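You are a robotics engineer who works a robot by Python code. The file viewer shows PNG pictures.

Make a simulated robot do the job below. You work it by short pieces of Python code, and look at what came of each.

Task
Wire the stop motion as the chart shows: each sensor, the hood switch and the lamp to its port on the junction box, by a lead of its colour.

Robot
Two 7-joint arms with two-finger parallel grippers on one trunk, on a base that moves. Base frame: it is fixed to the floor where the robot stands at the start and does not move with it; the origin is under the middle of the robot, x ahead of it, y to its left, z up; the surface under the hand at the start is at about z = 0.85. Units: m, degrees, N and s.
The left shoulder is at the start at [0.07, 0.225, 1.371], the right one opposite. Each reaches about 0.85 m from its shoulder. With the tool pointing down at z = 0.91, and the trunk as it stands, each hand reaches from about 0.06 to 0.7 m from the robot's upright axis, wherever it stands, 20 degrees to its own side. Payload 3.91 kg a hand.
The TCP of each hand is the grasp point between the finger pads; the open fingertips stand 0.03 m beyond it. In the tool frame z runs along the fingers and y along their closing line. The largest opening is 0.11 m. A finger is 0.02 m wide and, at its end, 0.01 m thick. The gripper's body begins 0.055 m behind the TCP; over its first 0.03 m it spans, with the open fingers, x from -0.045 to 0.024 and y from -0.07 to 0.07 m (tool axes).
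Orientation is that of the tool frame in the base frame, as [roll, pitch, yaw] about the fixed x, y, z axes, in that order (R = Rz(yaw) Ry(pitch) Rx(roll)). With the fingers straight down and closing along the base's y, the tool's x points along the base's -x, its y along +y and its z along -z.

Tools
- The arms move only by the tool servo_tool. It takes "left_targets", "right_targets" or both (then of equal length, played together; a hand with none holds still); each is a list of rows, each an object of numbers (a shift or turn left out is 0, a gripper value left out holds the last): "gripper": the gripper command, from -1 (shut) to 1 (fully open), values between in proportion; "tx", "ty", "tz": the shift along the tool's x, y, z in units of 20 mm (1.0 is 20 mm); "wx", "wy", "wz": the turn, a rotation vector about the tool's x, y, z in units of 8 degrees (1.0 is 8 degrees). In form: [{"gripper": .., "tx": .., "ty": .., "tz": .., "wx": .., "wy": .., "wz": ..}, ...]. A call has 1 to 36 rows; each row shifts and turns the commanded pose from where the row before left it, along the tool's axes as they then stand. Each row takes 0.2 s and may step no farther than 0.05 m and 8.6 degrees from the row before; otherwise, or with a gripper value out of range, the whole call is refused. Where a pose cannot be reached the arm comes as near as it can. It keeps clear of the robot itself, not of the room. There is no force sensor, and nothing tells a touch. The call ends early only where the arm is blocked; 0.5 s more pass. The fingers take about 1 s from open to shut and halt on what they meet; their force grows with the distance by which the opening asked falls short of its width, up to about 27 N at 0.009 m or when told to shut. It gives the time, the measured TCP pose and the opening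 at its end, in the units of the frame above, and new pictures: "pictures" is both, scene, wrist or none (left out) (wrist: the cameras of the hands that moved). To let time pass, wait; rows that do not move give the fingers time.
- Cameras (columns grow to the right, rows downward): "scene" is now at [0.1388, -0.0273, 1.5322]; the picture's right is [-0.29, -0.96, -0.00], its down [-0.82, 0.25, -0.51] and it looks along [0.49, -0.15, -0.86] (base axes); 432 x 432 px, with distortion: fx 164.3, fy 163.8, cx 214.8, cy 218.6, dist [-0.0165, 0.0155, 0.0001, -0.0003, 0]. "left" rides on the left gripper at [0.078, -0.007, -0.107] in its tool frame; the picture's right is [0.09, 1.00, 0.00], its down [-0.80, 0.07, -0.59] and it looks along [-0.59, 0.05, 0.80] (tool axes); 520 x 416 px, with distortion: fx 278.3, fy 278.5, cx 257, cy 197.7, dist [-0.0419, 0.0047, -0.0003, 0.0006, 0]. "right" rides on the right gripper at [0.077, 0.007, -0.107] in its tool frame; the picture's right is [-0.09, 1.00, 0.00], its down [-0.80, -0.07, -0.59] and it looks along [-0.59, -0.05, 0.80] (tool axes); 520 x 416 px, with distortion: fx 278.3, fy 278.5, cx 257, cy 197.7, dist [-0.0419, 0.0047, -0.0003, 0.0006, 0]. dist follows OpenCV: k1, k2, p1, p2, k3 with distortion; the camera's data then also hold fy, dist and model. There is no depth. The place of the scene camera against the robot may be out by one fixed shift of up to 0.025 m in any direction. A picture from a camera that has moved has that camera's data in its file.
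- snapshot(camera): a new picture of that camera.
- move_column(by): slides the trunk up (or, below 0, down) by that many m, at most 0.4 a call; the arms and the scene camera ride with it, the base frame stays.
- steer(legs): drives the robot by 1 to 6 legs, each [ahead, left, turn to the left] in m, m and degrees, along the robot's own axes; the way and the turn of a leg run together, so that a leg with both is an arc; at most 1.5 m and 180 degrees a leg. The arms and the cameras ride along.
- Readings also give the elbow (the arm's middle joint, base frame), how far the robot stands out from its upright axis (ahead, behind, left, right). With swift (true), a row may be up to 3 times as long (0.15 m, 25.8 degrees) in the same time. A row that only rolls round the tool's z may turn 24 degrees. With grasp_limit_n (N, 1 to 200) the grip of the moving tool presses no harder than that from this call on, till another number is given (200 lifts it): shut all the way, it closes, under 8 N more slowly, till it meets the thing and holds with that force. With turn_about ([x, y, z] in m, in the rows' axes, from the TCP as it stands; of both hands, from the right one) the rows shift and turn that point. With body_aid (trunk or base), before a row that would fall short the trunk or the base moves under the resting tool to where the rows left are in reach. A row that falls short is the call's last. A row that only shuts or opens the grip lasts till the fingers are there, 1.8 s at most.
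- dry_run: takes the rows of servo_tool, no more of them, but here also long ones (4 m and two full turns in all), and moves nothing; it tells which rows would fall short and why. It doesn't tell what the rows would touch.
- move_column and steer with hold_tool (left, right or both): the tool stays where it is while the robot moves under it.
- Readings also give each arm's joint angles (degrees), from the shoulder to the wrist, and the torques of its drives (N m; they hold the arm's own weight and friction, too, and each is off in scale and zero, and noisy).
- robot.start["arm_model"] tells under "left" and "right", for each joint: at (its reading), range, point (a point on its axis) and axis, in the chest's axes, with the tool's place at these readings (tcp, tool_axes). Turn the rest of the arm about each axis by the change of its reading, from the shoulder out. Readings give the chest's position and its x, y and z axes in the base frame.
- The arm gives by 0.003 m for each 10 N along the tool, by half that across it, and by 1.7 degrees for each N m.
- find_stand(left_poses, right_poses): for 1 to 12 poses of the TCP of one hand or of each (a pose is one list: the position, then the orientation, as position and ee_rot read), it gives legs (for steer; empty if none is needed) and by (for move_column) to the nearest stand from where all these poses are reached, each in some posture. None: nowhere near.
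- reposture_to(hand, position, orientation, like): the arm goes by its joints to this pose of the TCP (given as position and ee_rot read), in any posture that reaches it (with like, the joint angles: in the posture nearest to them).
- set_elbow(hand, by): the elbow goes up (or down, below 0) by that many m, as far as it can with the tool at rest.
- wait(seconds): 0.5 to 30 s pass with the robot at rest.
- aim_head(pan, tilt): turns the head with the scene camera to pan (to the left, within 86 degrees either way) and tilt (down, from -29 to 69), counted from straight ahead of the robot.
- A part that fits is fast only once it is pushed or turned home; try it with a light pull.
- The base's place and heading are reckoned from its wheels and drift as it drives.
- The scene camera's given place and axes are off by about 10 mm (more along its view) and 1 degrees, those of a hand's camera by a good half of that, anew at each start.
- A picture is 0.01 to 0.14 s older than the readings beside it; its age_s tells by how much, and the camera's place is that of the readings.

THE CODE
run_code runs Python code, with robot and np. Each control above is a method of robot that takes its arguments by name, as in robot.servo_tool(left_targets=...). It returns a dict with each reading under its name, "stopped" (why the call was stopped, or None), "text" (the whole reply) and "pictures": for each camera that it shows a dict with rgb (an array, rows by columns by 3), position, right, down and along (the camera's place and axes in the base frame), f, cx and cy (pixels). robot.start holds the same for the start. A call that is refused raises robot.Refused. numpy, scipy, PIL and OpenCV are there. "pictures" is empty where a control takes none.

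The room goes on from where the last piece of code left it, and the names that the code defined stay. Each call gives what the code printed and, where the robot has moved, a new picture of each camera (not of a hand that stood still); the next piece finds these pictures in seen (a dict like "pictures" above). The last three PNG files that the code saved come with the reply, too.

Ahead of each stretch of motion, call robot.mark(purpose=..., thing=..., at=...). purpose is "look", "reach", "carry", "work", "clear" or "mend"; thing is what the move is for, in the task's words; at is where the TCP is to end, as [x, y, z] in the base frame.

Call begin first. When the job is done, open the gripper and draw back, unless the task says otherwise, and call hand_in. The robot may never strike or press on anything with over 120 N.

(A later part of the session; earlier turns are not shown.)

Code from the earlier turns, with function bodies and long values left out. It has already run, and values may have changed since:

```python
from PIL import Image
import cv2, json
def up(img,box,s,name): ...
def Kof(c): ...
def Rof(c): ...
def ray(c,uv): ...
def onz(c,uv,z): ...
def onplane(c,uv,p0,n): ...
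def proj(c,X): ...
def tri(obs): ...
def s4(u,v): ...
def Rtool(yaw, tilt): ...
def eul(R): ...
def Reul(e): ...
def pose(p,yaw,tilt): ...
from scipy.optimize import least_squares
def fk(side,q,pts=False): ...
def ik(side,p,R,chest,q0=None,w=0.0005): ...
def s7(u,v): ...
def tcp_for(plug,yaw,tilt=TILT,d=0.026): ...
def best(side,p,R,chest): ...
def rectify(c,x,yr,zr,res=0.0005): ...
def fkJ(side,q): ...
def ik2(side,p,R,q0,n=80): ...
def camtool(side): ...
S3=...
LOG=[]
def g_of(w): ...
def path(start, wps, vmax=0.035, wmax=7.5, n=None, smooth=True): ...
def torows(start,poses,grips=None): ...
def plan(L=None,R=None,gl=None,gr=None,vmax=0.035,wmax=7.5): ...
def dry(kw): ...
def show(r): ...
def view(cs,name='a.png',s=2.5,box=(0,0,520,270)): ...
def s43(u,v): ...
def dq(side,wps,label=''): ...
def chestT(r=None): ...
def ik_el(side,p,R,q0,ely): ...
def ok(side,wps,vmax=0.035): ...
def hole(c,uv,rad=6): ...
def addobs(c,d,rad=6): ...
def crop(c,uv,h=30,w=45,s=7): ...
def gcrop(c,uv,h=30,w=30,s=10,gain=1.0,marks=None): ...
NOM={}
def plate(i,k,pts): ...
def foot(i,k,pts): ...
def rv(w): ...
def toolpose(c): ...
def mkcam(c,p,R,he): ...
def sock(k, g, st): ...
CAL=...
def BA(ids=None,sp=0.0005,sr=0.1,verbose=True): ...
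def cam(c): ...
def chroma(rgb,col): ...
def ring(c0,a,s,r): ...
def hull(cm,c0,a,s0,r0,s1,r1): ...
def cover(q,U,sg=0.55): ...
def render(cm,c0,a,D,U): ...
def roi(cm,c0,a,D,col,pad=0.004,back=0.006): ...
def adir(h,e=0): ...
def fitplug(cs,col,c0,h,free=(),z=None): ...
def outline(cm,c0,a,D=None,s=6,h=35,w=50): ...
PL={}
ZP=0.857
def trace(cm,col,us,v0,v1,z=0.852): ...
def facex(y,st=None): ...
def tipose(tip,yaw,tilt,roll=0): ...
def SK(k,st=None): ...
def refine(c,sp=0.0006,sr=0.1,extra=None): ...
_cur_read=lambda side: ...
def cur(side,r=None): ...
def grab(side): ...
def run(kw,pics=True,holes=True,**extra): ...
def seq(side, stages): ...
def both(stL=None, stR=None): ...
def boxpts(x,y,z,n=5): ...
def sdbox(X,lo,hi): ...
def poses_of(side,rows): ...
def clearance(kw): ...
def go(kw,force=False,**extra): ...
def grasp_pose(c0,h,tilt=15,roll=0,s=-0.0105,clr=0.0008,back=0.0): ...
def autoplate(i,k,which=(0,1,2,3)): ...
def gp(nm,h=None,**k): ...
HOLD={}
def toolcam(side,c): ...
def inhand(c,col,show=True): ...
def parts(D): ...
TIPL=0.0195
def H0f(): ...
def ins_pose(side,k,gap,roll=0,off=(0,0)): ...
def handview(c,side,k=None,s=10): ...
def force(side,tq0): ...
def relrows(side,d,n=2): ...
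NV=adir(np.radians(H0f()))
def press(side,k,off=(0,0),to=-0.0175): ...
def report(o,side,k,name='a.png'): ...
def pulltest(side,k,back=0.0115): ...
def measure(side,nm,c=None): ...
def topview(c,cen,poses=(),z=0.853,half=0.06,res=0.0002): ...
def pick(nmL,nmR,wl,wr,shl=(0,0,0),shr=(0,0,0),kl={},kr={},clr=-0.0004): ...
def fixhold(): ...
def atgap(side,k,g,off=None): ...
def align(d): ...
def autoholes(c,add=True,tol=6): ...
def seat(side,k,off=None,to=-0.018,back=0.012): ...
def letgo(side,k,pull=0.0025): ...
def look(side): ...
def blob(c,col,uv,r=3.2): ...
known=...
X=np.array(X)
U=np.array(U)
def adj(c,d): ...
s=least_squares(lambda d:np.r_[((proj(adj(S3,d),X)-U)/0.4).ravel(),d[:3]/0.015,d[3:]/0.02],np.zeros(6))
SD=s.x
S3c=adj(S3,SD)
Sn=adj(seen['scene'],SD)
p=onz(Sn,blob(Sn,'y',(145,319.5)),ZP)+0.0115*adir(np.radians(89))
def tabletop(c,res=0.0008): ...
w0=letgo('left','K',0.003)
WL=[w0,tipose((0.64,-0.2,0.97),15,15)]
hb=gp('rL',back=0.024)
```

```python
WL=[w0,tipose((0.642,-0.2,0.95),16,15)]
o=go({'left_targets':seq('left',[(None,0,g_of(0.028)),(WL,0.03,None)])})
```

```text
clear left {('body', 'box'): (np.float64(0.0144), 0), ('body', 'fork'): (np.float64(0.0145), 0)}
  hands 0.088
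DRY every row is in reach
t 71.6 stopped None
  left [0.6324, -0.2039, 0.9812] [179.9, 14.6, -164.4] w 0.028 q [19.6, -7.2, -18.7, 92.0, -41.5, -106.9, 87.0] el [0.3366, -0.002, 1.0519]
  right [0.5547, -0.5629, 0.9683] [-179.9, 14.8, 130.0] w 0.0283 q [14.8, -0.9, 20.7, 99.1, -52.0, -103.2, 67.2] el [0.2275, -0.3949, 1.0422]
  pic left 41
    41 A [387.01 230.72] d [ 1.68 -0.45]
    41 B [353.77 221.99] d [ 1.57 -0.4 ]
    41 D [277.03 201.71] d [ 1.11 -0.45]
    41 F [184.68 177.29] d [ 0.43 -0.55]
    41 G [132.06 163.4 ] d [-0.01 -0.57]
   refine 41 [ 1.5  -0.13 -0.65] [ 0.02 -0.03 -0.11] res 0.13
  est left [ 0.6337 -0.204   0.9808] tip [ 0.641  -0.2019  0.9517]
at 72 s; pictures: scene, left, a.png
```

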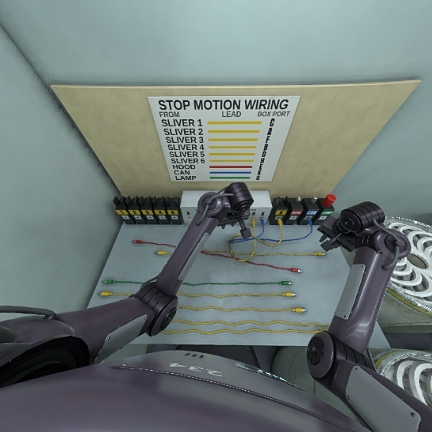

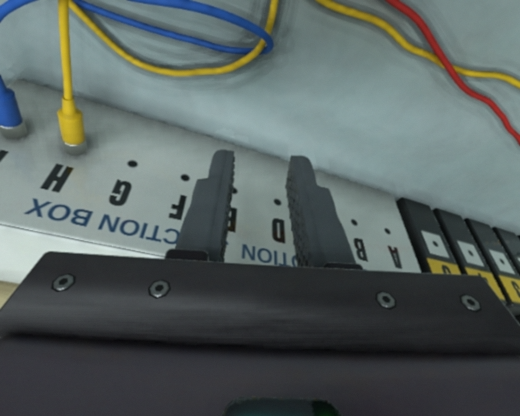

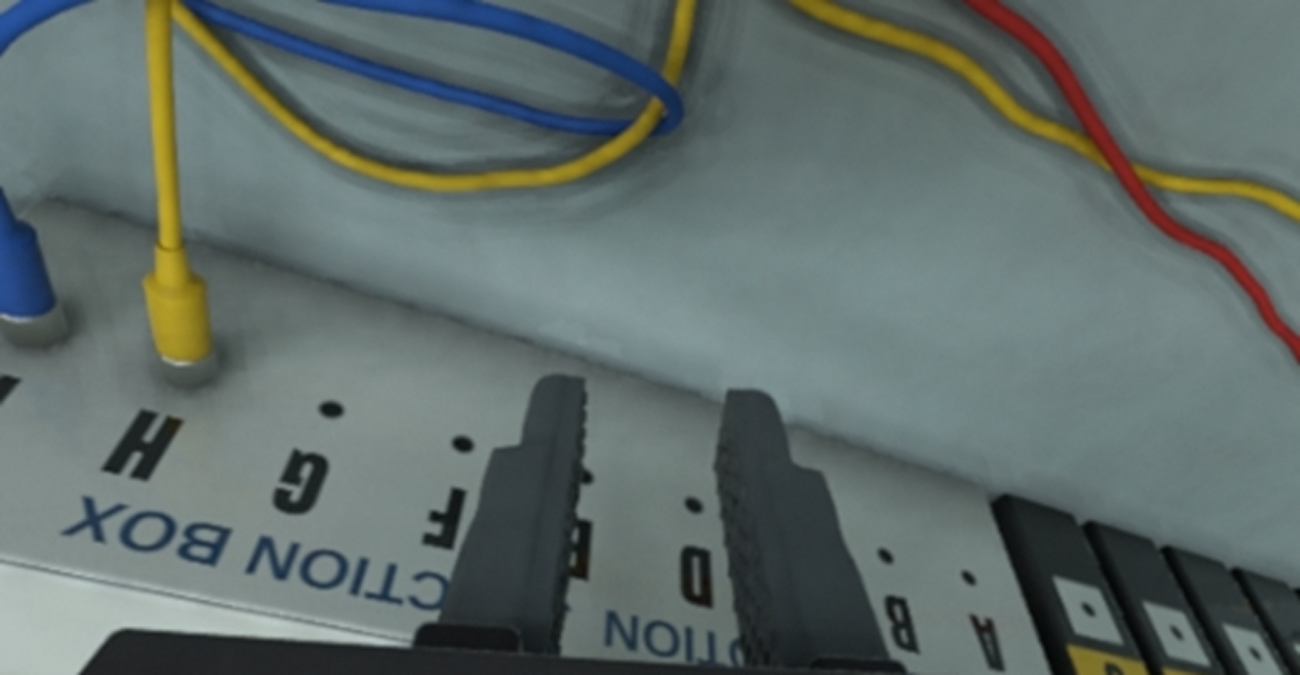

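```python
def firstok(cands,**k):
    for i,(WL,WR) in enumerate(cands):
        kw=plan(L=WL,R=WR,**k); d=robot.dry_run(**kw)
        if 'every' in d['text']: print('cand',i); return kw
        print(i,d['text'][:150])
hl=gp('rL',back=0.024);hr=gp('rR',back=0.024)
kw=firstok([([tipose((x,0.1,0.93),70,15),hl],[tipose((0.5,-0.48,0.925),-88,15),hr]) for x in(0.62,0.635,0.6)])
if kw:
    o=go(kw)
    measure('left','rL',o['left']);measure('right','rR',o['right'])
    Image.fromarray(np.hstack([topview(o['left'],PL['rL'][0],[(gp('rL'),0.028)]),topview(o['right'],PL['rR'][0],[(gp('rR'),0.028)])])).save('b.png')
```

```text
cand 0
  clear left {}
  clear right {}
  hands 0.183
DRY every row is in reach
t 75.4 stopped None
  left [0.6179, 0.1717, 0.9065] [179.7, 14.8, -94.1] w 0.028 q [-0.3, 10.8, 18.2, 100.5, -20.9, -101.7, 100.3] el [0.262, 0.1244, 1.0332]
  right [0.4905, -0.448, 0.9067] [179.8, 15.2, 81.2] w 0.0283 q [-0.2, 5.7, -5.5, 105.2, -33.4, -107.6, 124.4] el [0.1493, -0.4068, 1.0267]
  pic left 42
  est left [0.6183 0.1714 0.9057] tip [0.6187 0.179  0.8767]
  pic right 43
  est right [ 0.4897 -0.4481  0.9062] tip [ 0.4885 -0.4559  0.8772]
rL [0.6251 0.1941 0.857 ] 84.8 rms 0.055 moved [2.1 1.1 0. ] -1.2
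rR [ 0.4877 -0.4711  0.857 ] -101.3 rms 0.07 moved [ 1.7 -0.6 -0. ] -2.3
at 75 s; pictures: scene, right, left, a.png, b.png
```

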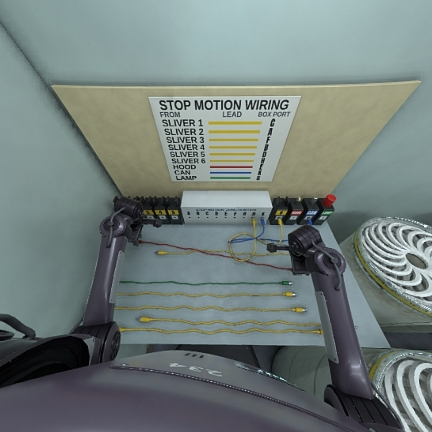

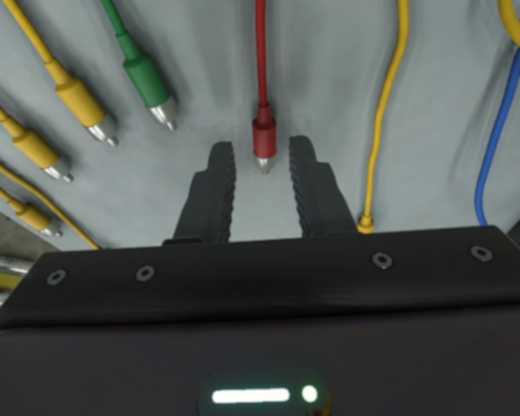

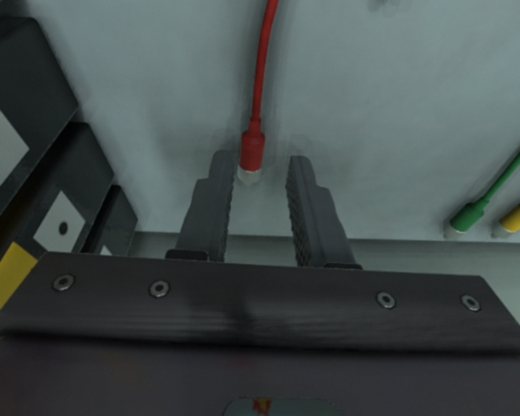

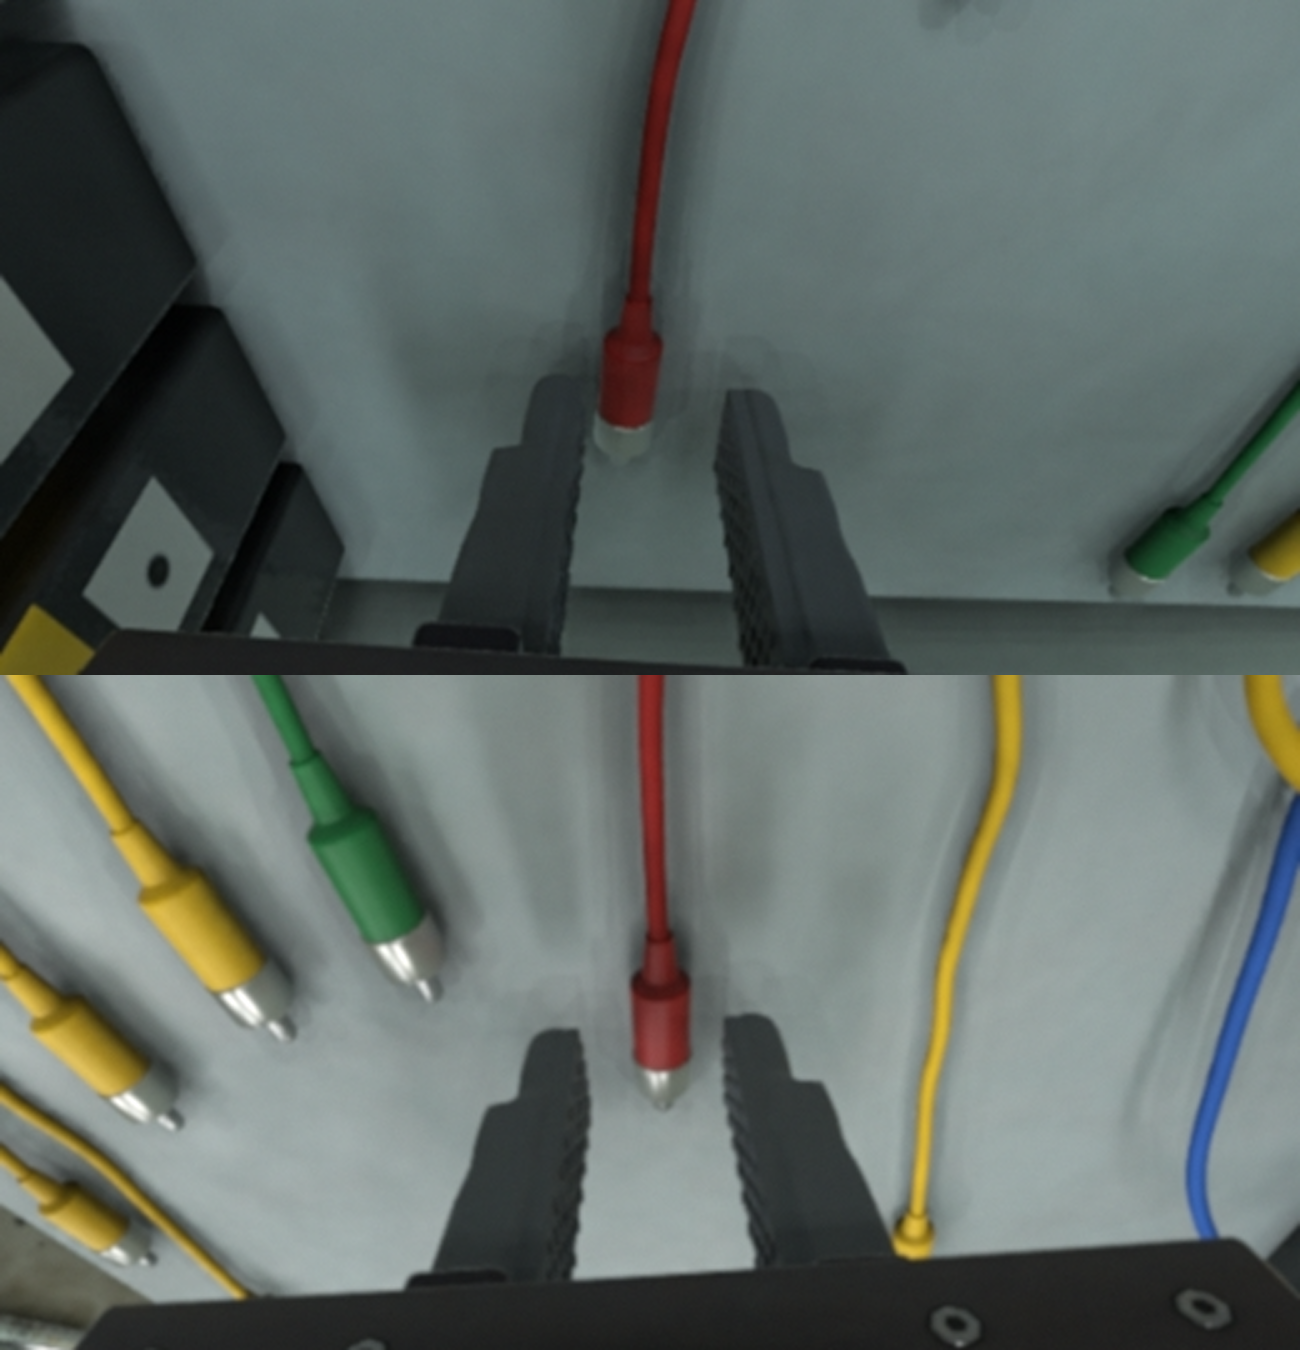

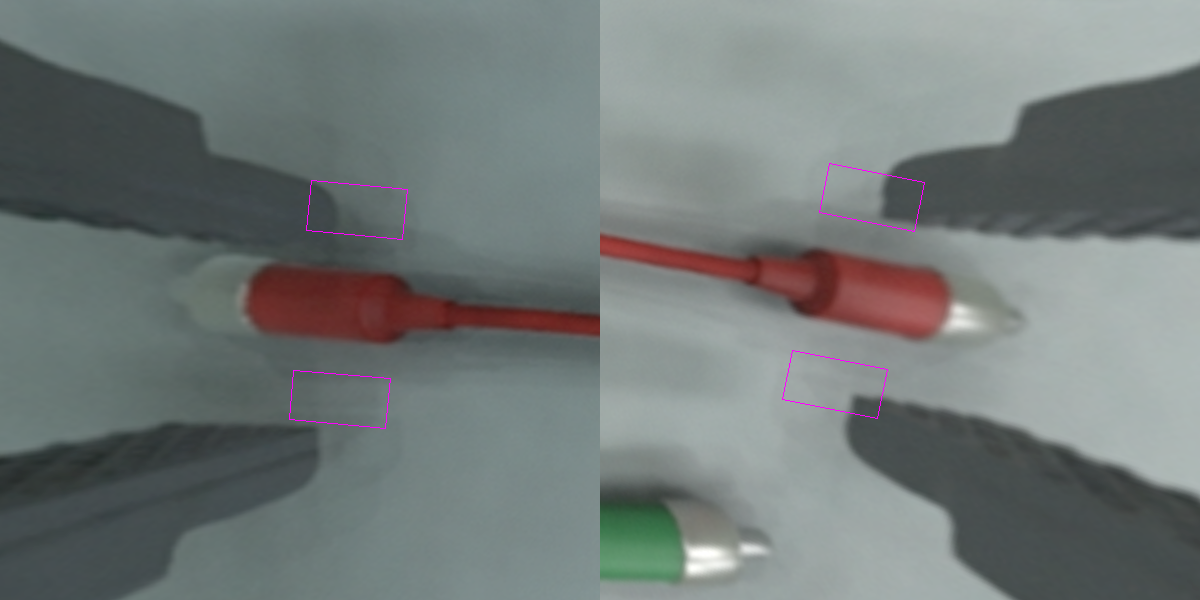

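```python
for nm,i in(('gR',43),('y3R',43),('y4R',43),('y6R',43),('gL',42)):
    c0,hh,dd,e=fitplug([cam(LOG[i])],nm[0],PL[nm][0],PL[nm][1],z=ZP);print(nm,c0,hh,e,c0-PL[nm][0]);PL[nm]=(c0,hh)
o=pick('rL','rR',None,None,clr=0.0)
```

```text
gR [ 0.4415 -0.422   0.857 ] -91.46651509832841 0.0871960548009612 [-0.0012  0.     -0.    ]
y3R [ 0.4022 -0.4239  0.857 ] -91.34723808690151 0.06596747925699019 [-0.0008 -0.0001 -0.    ]
y4R [ 0.3533 -0.4436  0.857 ] -91.29991176472453 0.07758876032615246 [-0.0004  0.0007 -0.    ]
y6R [ 0.291  -0.5021  0.857 ] -92.19054411794207 0.10426724725636861 [-0.0009  0.0007 -0.    ]
gL [0.4535 0.2583 0.857 ] 89.62333058346026 0.1106949572042426 [-0.0022  0.0015 -0.    ]
  clear left {}
  clear right {}
  hands 0.358
DRY every row is in reach
t 77.4 stopped None
  left [0.6247, 0.1758, 0.8808] [-180.0, 15.1, -95.1] w 0.013 q [-0.6, 12.8, 16.7, 96.3, -20.6, -97.2, 100.8] el [0.2608, 0.1348, 1.0353]
  right [0.4904, -0.4535, 0.8819] [-179.9, 15.1, 78.4] w 0.0134 q [0.3, 7.6, -6.4, 101.0, -31.7, -104.0, 126.9] el [0.1469, -0.4169, 1.0252]
  pic left 44
  est left [0.625  0.176  0.8811] tip [0.6257 0.1838 0.8521]
  pic right 45
  est right [ 0.4914 -0.4539  0.8818] tip [ 0.4897 -0.4616  0.8528]
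aim [0.6236 0.177  0.8818] [ 0.4911 -0.4543  0.8818]
left boundary in tool [-0.0084  0.0007  0.0272] axis [-0.9647  0.0271  0.2618] dh 1.55 rms 0.106 free z 0.8573645288012489
right boundary in tool [-0.0091 -0.0003  0.0281] axis [-0.9655 -0.0035  0.2604] dh -0.24 rms 0.122 free z 0.8594784101662852
at 77 s; pictures: scene, right, left, a.png, b.png
```

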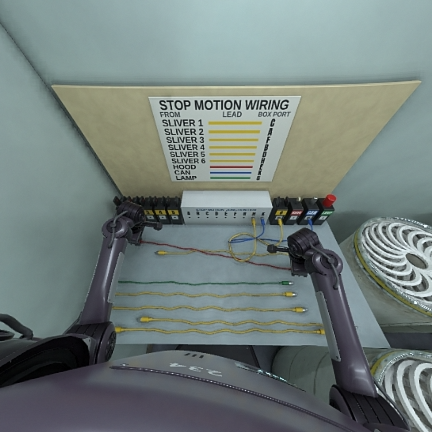

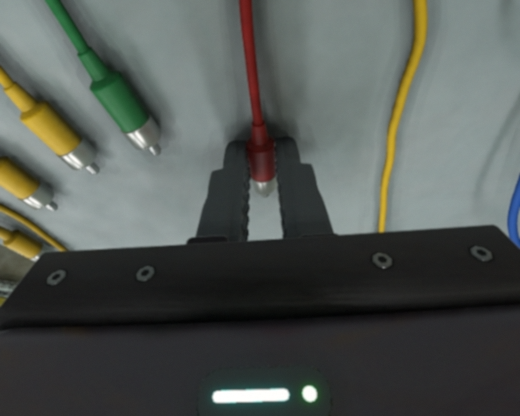

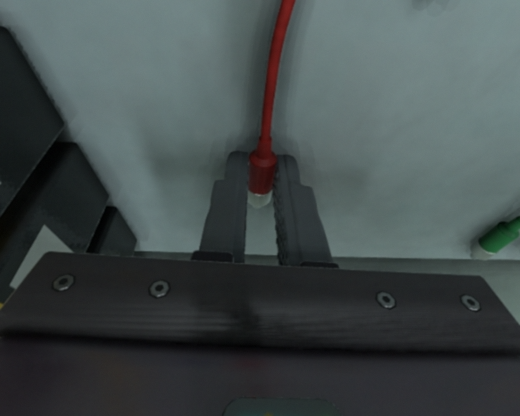

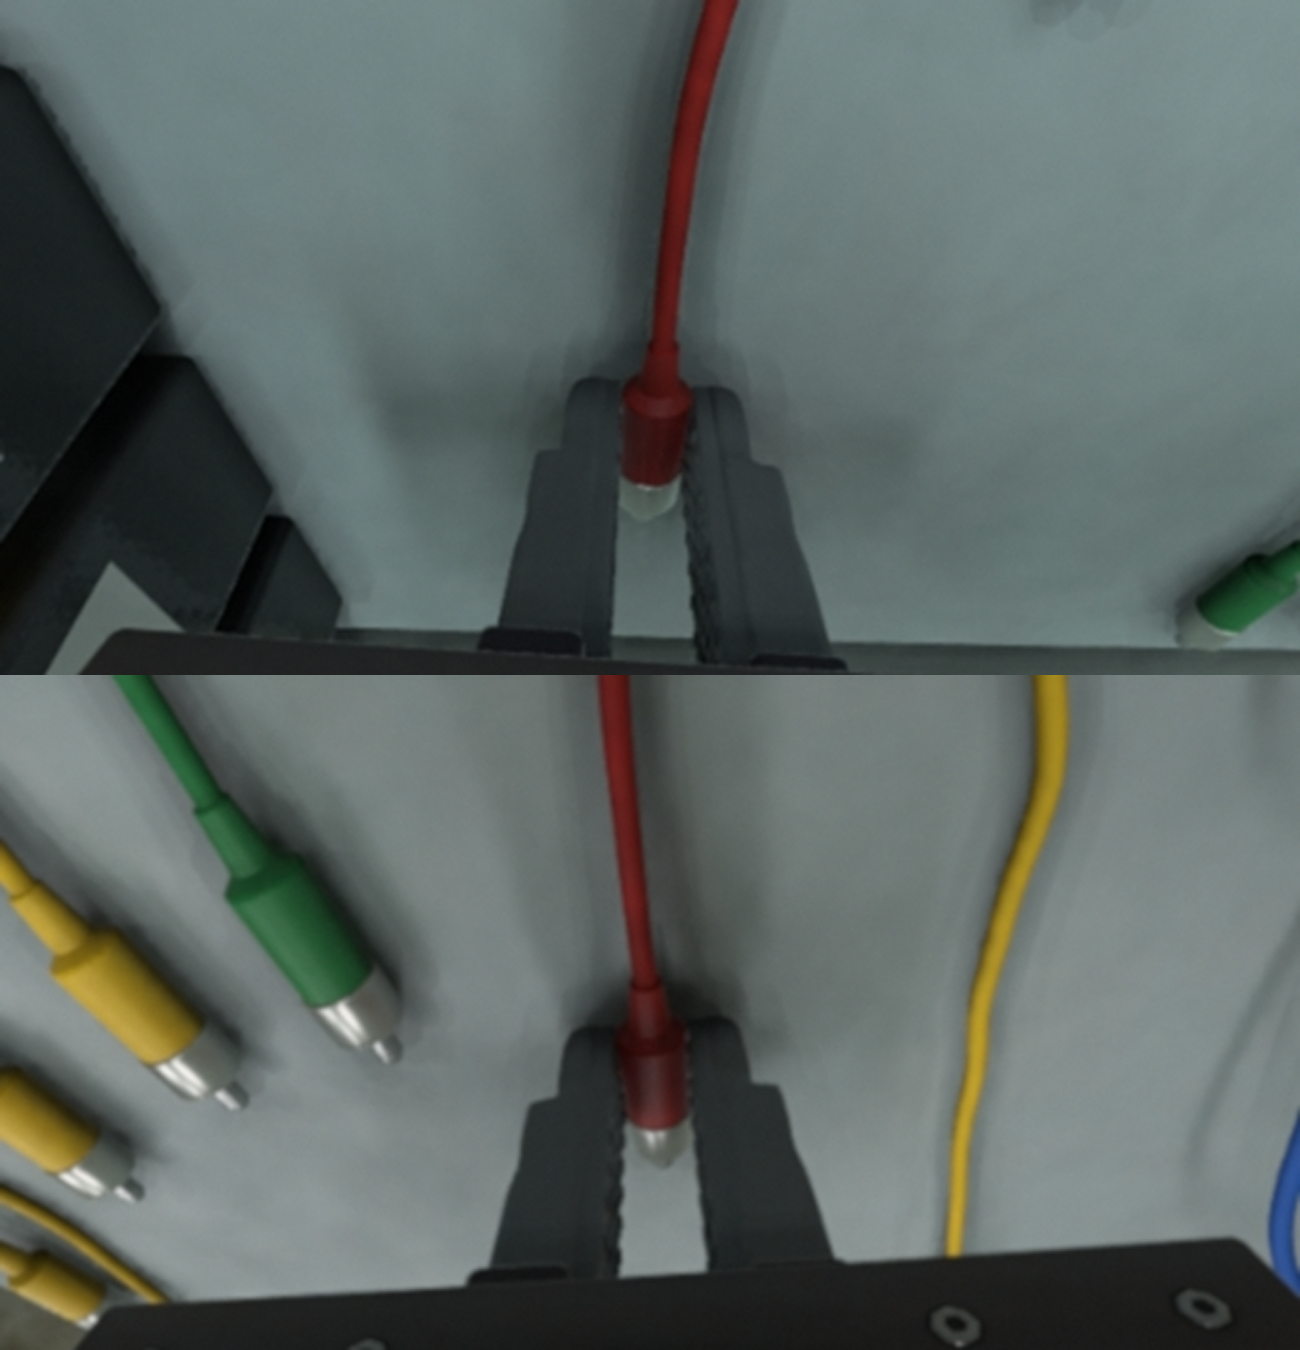

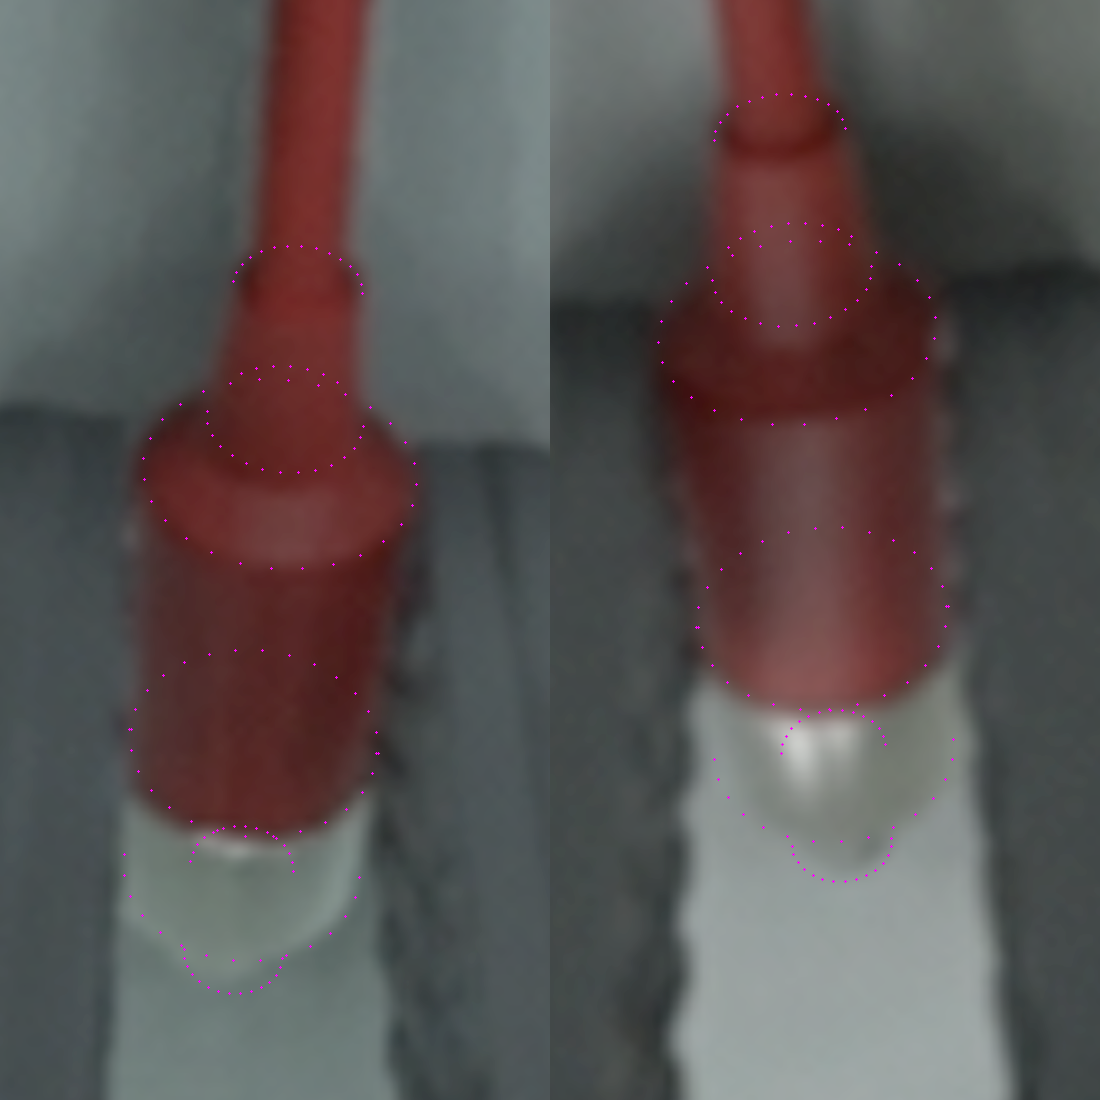

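```python
def alongray(side,dz):
    # move the held plug's estimate along the camera ray so that it sits dz lower under the hand
    ct,at=HOLD[side]; d=ct-(NOM[side][0]+CAL['he'][side][:3]); dn=np.array([at[2],0,-at[0]]); HOLD[side]=(ct+d*dz/(d@dn),at)
fixhold();alongray('left',0.0004);print(HOLD)
def pre(side,k,roll=0,dz=0.006,g=0.03):
    a=ins_pose(side,k,g,roll);return [(a[0]+[0,0,dz],a[1]),ins_pose(side,k,0.011,roll,off=(0,0.0008))]
WR=[tipose((0.50,-0.465,0.89),-92,15),tipose((0.6,-0.497,0.925),-18,15)]+pre('right','HOOD')
c=[([tipose((0.625,0.172,0.895),80,15),tipose((x,0.0,z),35,15),tipose((x+0.012,-0.16,0.93),6,15)]+pre('left','E'),WR) for x,z in((0.62,0.955),(0.635,0.95),(0.635,0.93))]
kw=firstok(c,vmax=0.03)
robot.mark(purpose="carry",thing="red lead to the hood switch and port E",at=list(map(float,WR[-1][0])))
if kw:
    o=go(kw);Image.fromarray(np.hstack([handview(o['left'],'left','E'),handview(o['right'],'right','HOOD')])).save('b.png')
```

```text
{'left': (array([-0.0087,  0.0002,  0.0277]), array([-0.9651,  0.    ,  0.2619])), 'right': (array([-0.0091, -0.0003,  0.0281]), array([-0.9655,  0.    ,  0.2604]))}
cand 0
  clear left {}
  clear right {}
  hands 0.184
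DRY every row is in reach
t 82.0 stopped None
  left [0.6659, -0.1988, 0.9356] [179.7, 15.4, 178.9] w 0.013 q [22.2, -1.3, -19.7, 84.0, -42.2, -92.7, 72.5] el [0.3523, 0.0253, 1.0544]
  right [0.6575, -0.4983, 0.9338] [179.7, 15.1, 178.5] w 0.0134 q [28.5, 4.1, 10.3, 73.2, -63.7, -84.9, 42.2] el [0.2881, -0.4327, 1.0766]
  pic left 46
    46 A [487.09 225.94] d [ 1.43 -0.04]
    46 B [433.11 222.71] d [ 1.16 -0.09]
    46 C [376.19 219.26] d [ 0.85 -0.13]
    46 E [255.14 211.78] d [ 0.43 -0.16]
    46 F [192.05 207.53] d [ 0.2  -0.42]
    46 G [128.36 203.43] d [ 0.07 -0.43]
   refine 46 [ 0.65 -0.2  -0.22] [-0.07 -0.   -0.03] res 0.07
  est left [ 0.6677 -0.1991  0.9355] tip [ 0.6757 -0.1991  0.9066]
  pic right 47
    47 HOOD [264.92 205.49] d [ 0.41 -0.96]
    47 LAMP [ 71.08 219.47] d [ 0.23 -0.76]
   refine 47 [ 0.41 -0.3   0.36] [ 0.01 -0.01 -0.01] res 0.06
  est right [ 0.658  -0.4982  0.9348] tip [ 0.6658 -0.4982  0.9058]
   left E gap 9.1 mm lateral 0.21 vertical 1.62 axis [0.13 0.25]
   right HOOD gap 12.0 mm lateral 0.25 vertical 0.46 axis [-0.16  0.02]
at 82 s; pictures: scene, right, left, a.png, b.png
```

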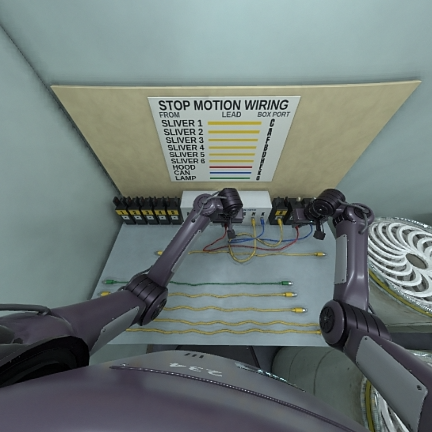

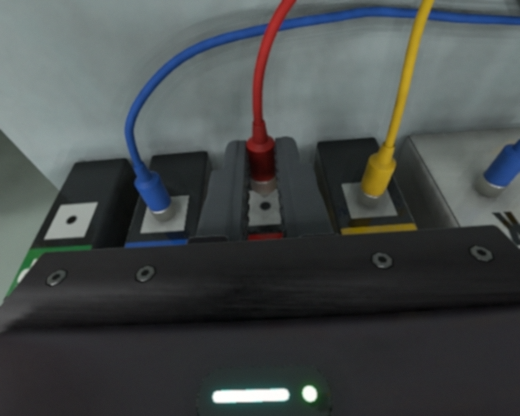

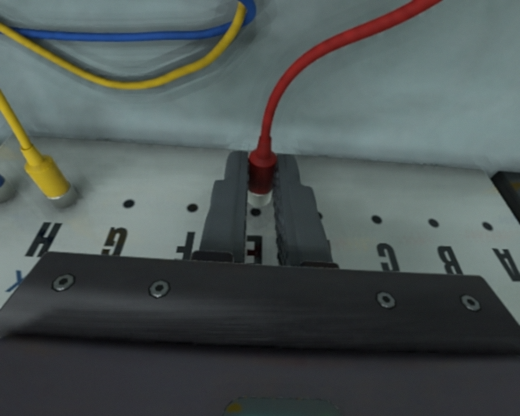

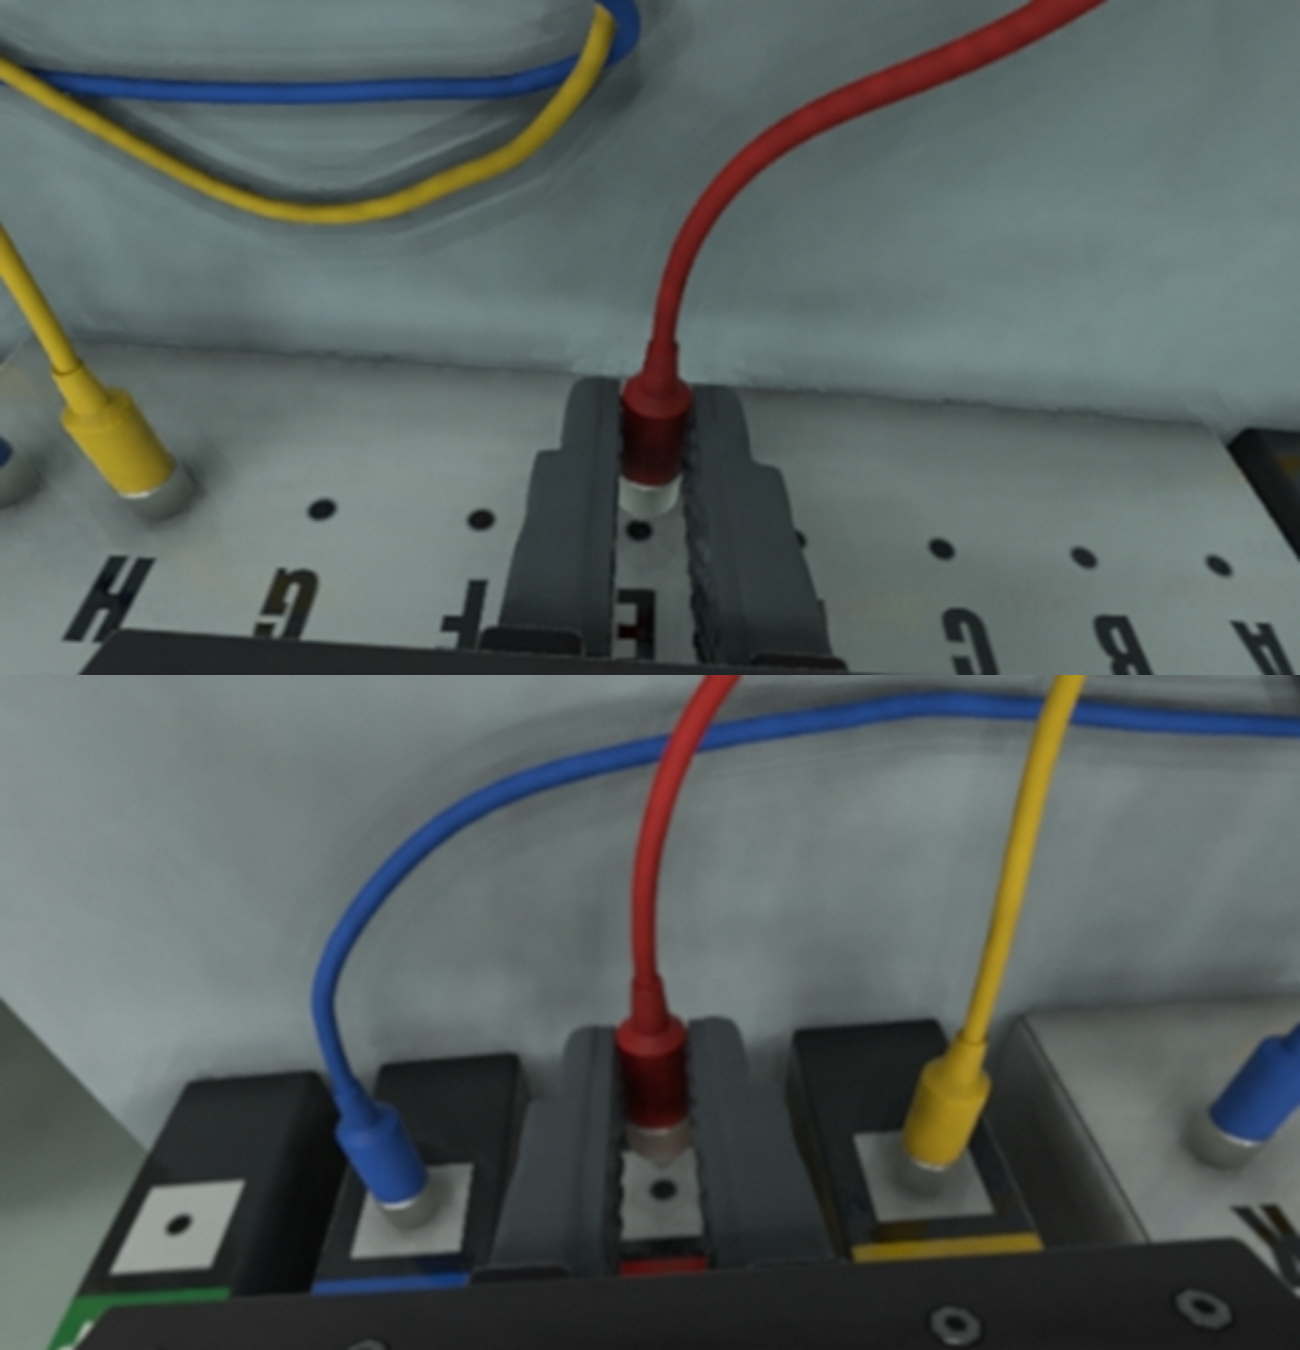

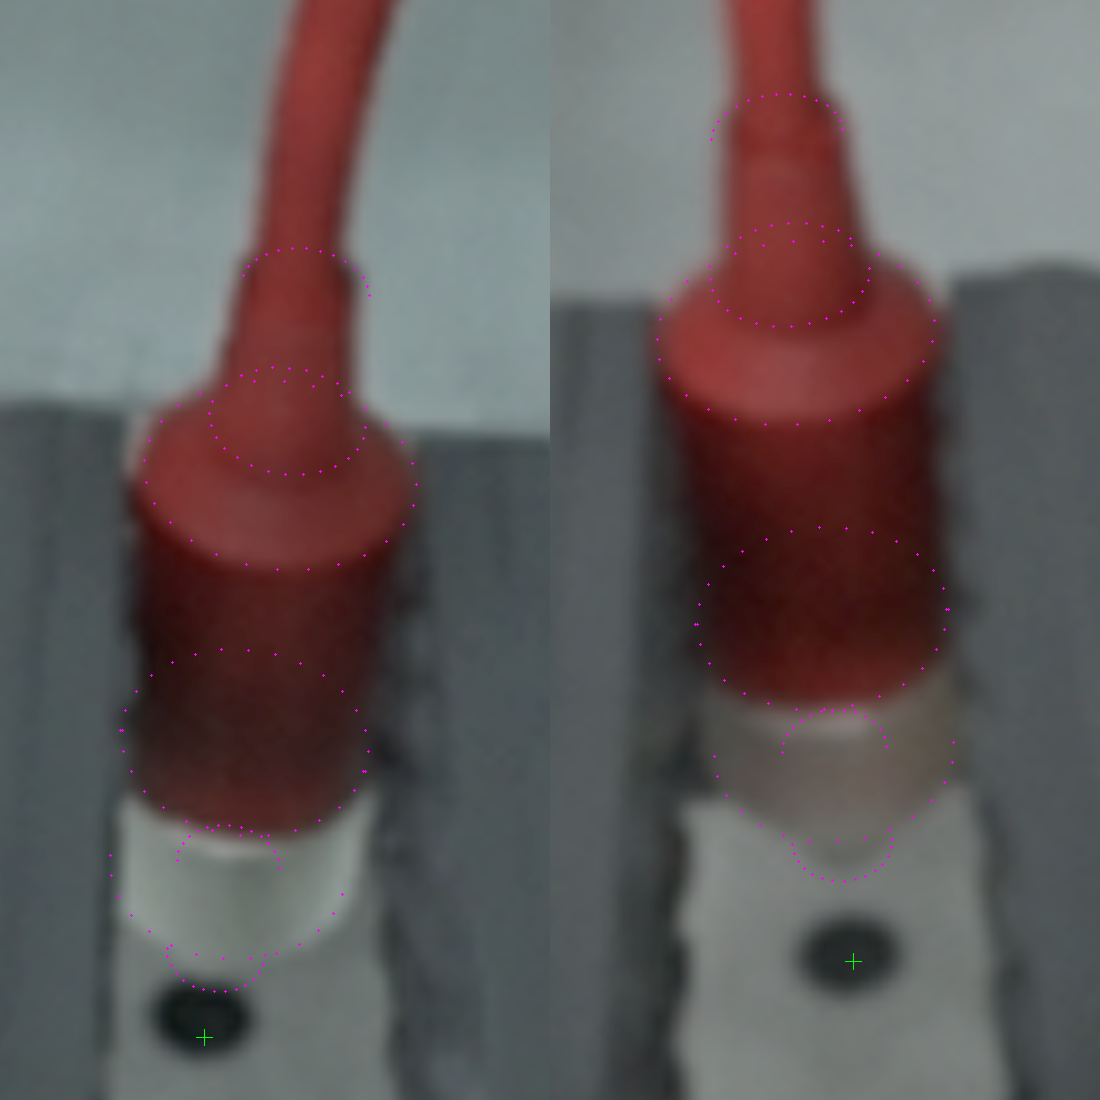

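```python
def err(side,k):
    p,R=cur(side);ct,at=HOLD[side];c0=p+R@ct;a=R@at;n=adir(np.radians(H0f()));t=((SK(k)-c0)@n)/(a@n);e=c0+a*t-SK(k)
    return np.array([t-TIPL,e@np.array([-n[1],n[0],0]),e[2]])
robot.mark(purpose="work",thing="red plug into the hood switch",at=list(map(float,atgap('right','HOOD',-0.0085)[0])))
o=align({'left':'E','right':'HOOD'});Image.open('a.png').save('b.png')
e=err('right','HOOD')
if np.hypot(e[1],e[2])<0.0011: o=seat('right','HOOD')
```

```text
t 82.9 stopped None
  left [0.6722, -0.1988, 0.9331] [179.7, 15.4, 178.8] w 0.013 q [23.2, -1.1, -19.8, 82.6, -41.9, -92.0, 72.2] el [0.3606, 0.0238, 1.0549]
  right [0.6675, -0.498, 0.9337] [179.5, 15.1, 179.2] w 0.0134 q [30.2, 5.2, 8.2, 70.4, -61.7, -83.2, 41.4] el [0.2921, -0.4406, 1.0782]
  pic left 48
    48 A [494.35 222.77] d [ 1.48 -0.69]
    48 B [438.91 219.37] d [ 1.18 -0.74]
    48 C [380.35 215.8 ] d [ 0.88 -0.72]
    48 E [255.23 209.38] d [0.22 0.7 ]
    48 F [190.24 203.74] d [ 0.2  -0.77]
    48 G [124.29 199.46] d [-0.06 -0.76]
   refine 48 [ 0.83 -0.17 -0.03] [-0.02 -0.01 -0.05] res 0.08
  est left [ 0.6738 -0.1989  0.934 ] tip [ 0.6818 -0.1989  0.905 ]
  pic right 49
    49 LAMP [ 58.29 211.11] d [-1.08 -0.71]
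   refine 49 [0.5  0.37 0.14] [-0.   -0.01  0.04] res 0.03
  est right [ 0.668  -0.4979  0.9338] tip [ 0.6758 -0.4978  0.9048]
   left E gap 3.0 mm lateral 0.48 vertical 0.04 axis [0.11 0.22]
   right HOOD gap 2.1 mm lateral 1.27 vertical -0.50 axis [0.47 0.01]
at 83 s; pictures: scene, right, left, a.png, b.png
```

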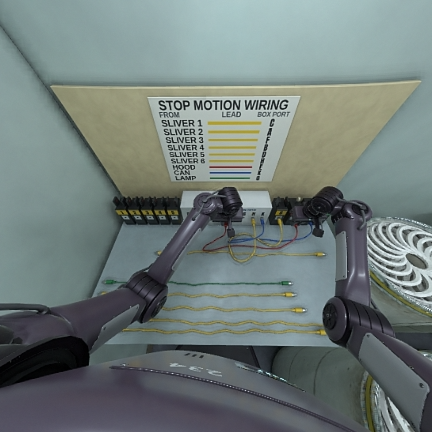

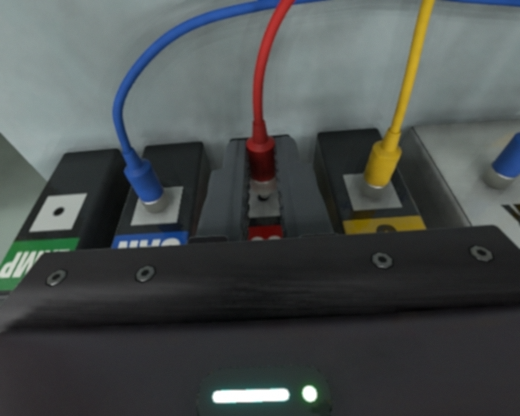

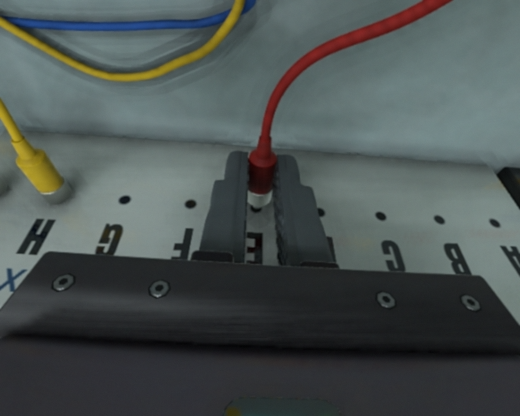

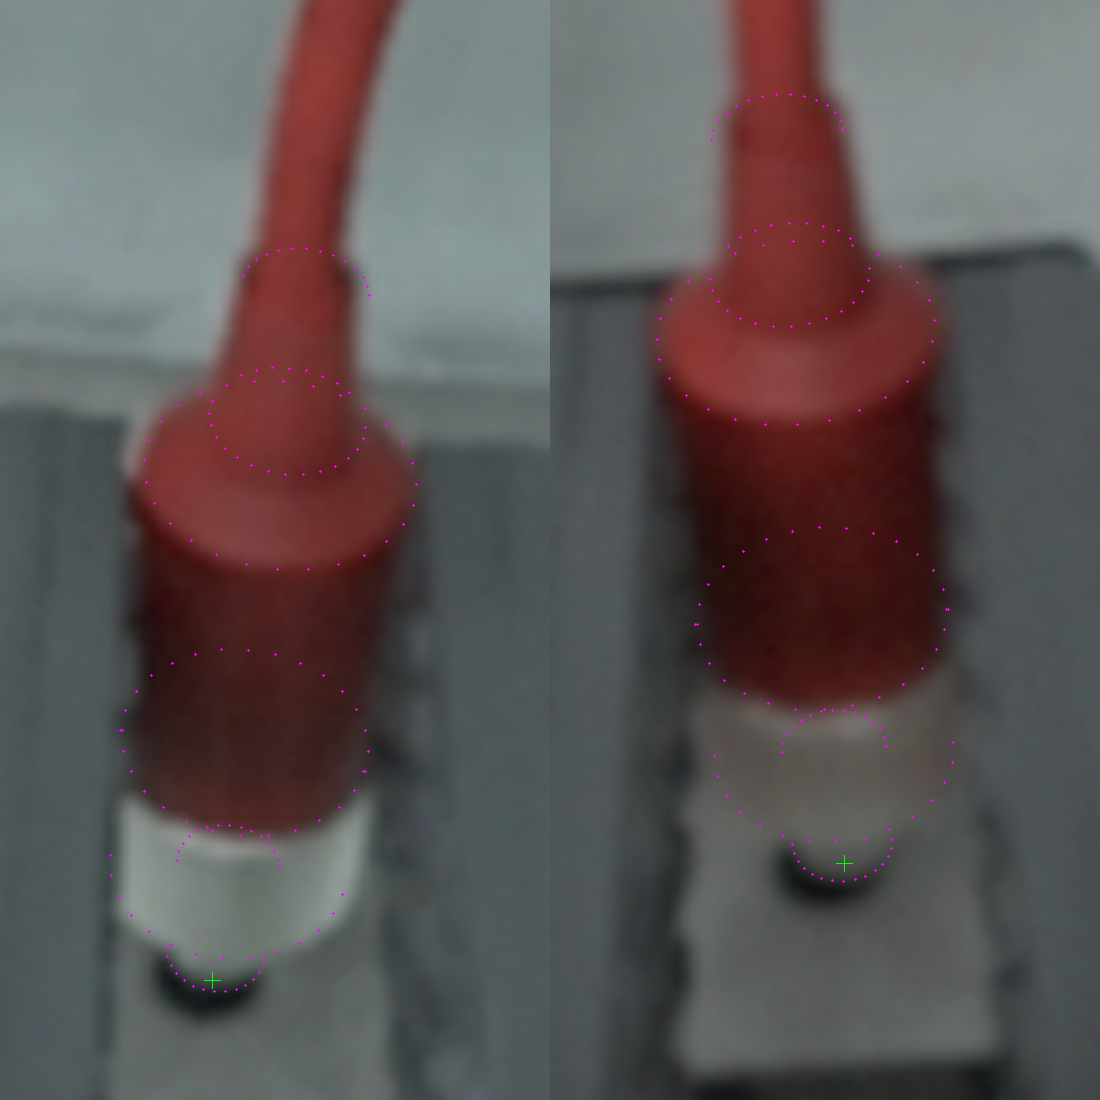

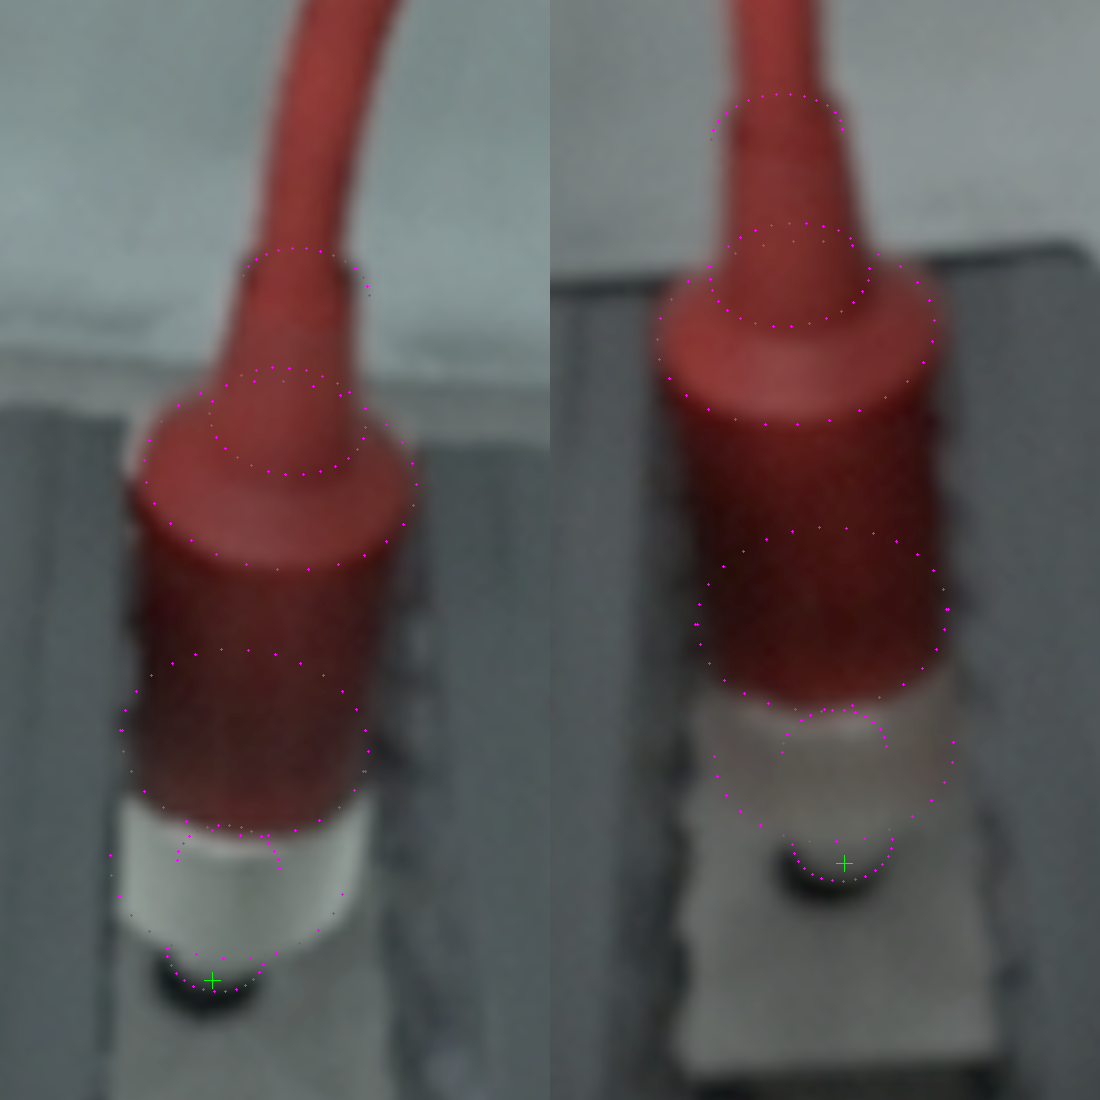

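```python
o=seat('right','HOOD',off=(0.0002,0))
```

```text
DRY every row is in reach
t 85.2 stopped None
  left [0.6753, -0.1983, 0.9339] [179.7, 15.4, 178.9] w 0.013 q [23.4, -1.1, -19.8, 82.2, -41.8, -91.8, 72.1] el [0.3637, 0.0241, 1.0591]
  right [0.6785, -0.499, 0.9335] [179.6, 15.0, 179.0] w 0.0133 q [32.1, 5.9, 6.7, 67.6, -59.8, -82.1, 40.6] el [0.3004, -0.4456, 1.0822]
  pic right 50
    50 LAMP [ 49.92 200.87] d [1.05 0.14]
   refine 50 [-0.3  -0.35  0.11] [-0.01  0.   -0.02] res 0.03
  est right [ 0.6784 -0.499   0.9341] tip [ 0.6861 -0.4989  0.9052]
   right HOOD gap -8.3 mm lateral 0.24 vertical -0.24 axis [ 0.33 -0.14]
   force [2.1 1.6 0.5]
at 85 s; pictures: scene, right, a.png
```

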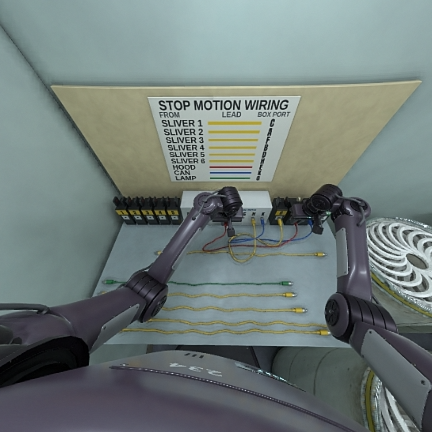

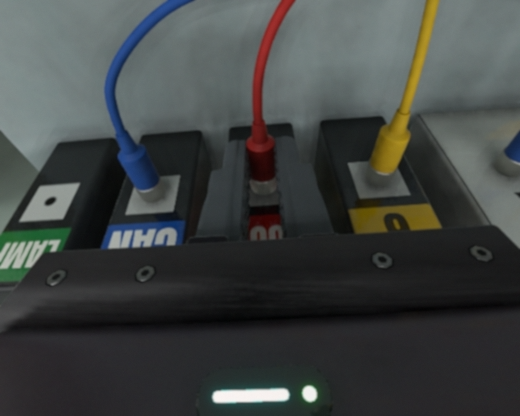

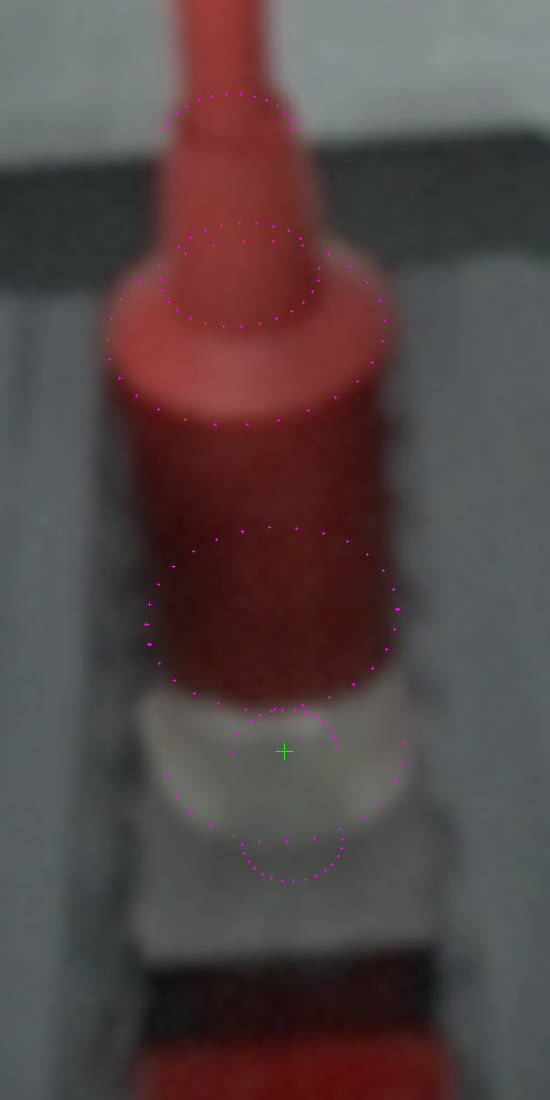

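```python
o=run({'right_targets':relrows('right',-NV*0.0022,1)});Image.fromarray(report(o,'right','HOOD')).save('a.png')
```

```text
t 85.6 stopped None
  left [0.6754, -0.1983, 0.9337] [179.7, 15.4, 178.9] w 0.013 q [23.2, -1.1, -19.7, 82.6, -41.9, -92.0, 72.2] el [0.3578, 0.0255, 1.0584]
  right [0.6782, -0.499, 0.9332] [179.4, 15.4, 179.1] w 0.0133 q [31.5, 6.0, 6.9, 68.6, -60.0, -81.8, 40.7] el [0.2977, -0.443, 1.0801]
  pic right 51
    51 LAMP [ 49.96 201.13] d [-0.05 -1.49]
   refine 51 [ 0.47 -0.04  0.59] [-0.04 -0.01  0.03] res 0.05
  est right [ 0.678  -0.4993  0.9339] tip [ 0.686  -0.4992  0.9049]
   right HOOD gap -8.2 mm lateral -0.04 vertical -0.31 axis [0.43 0.33]
   force [-8.6  1.4  3.2]
at 86 s; pictures: scene, a.png
```

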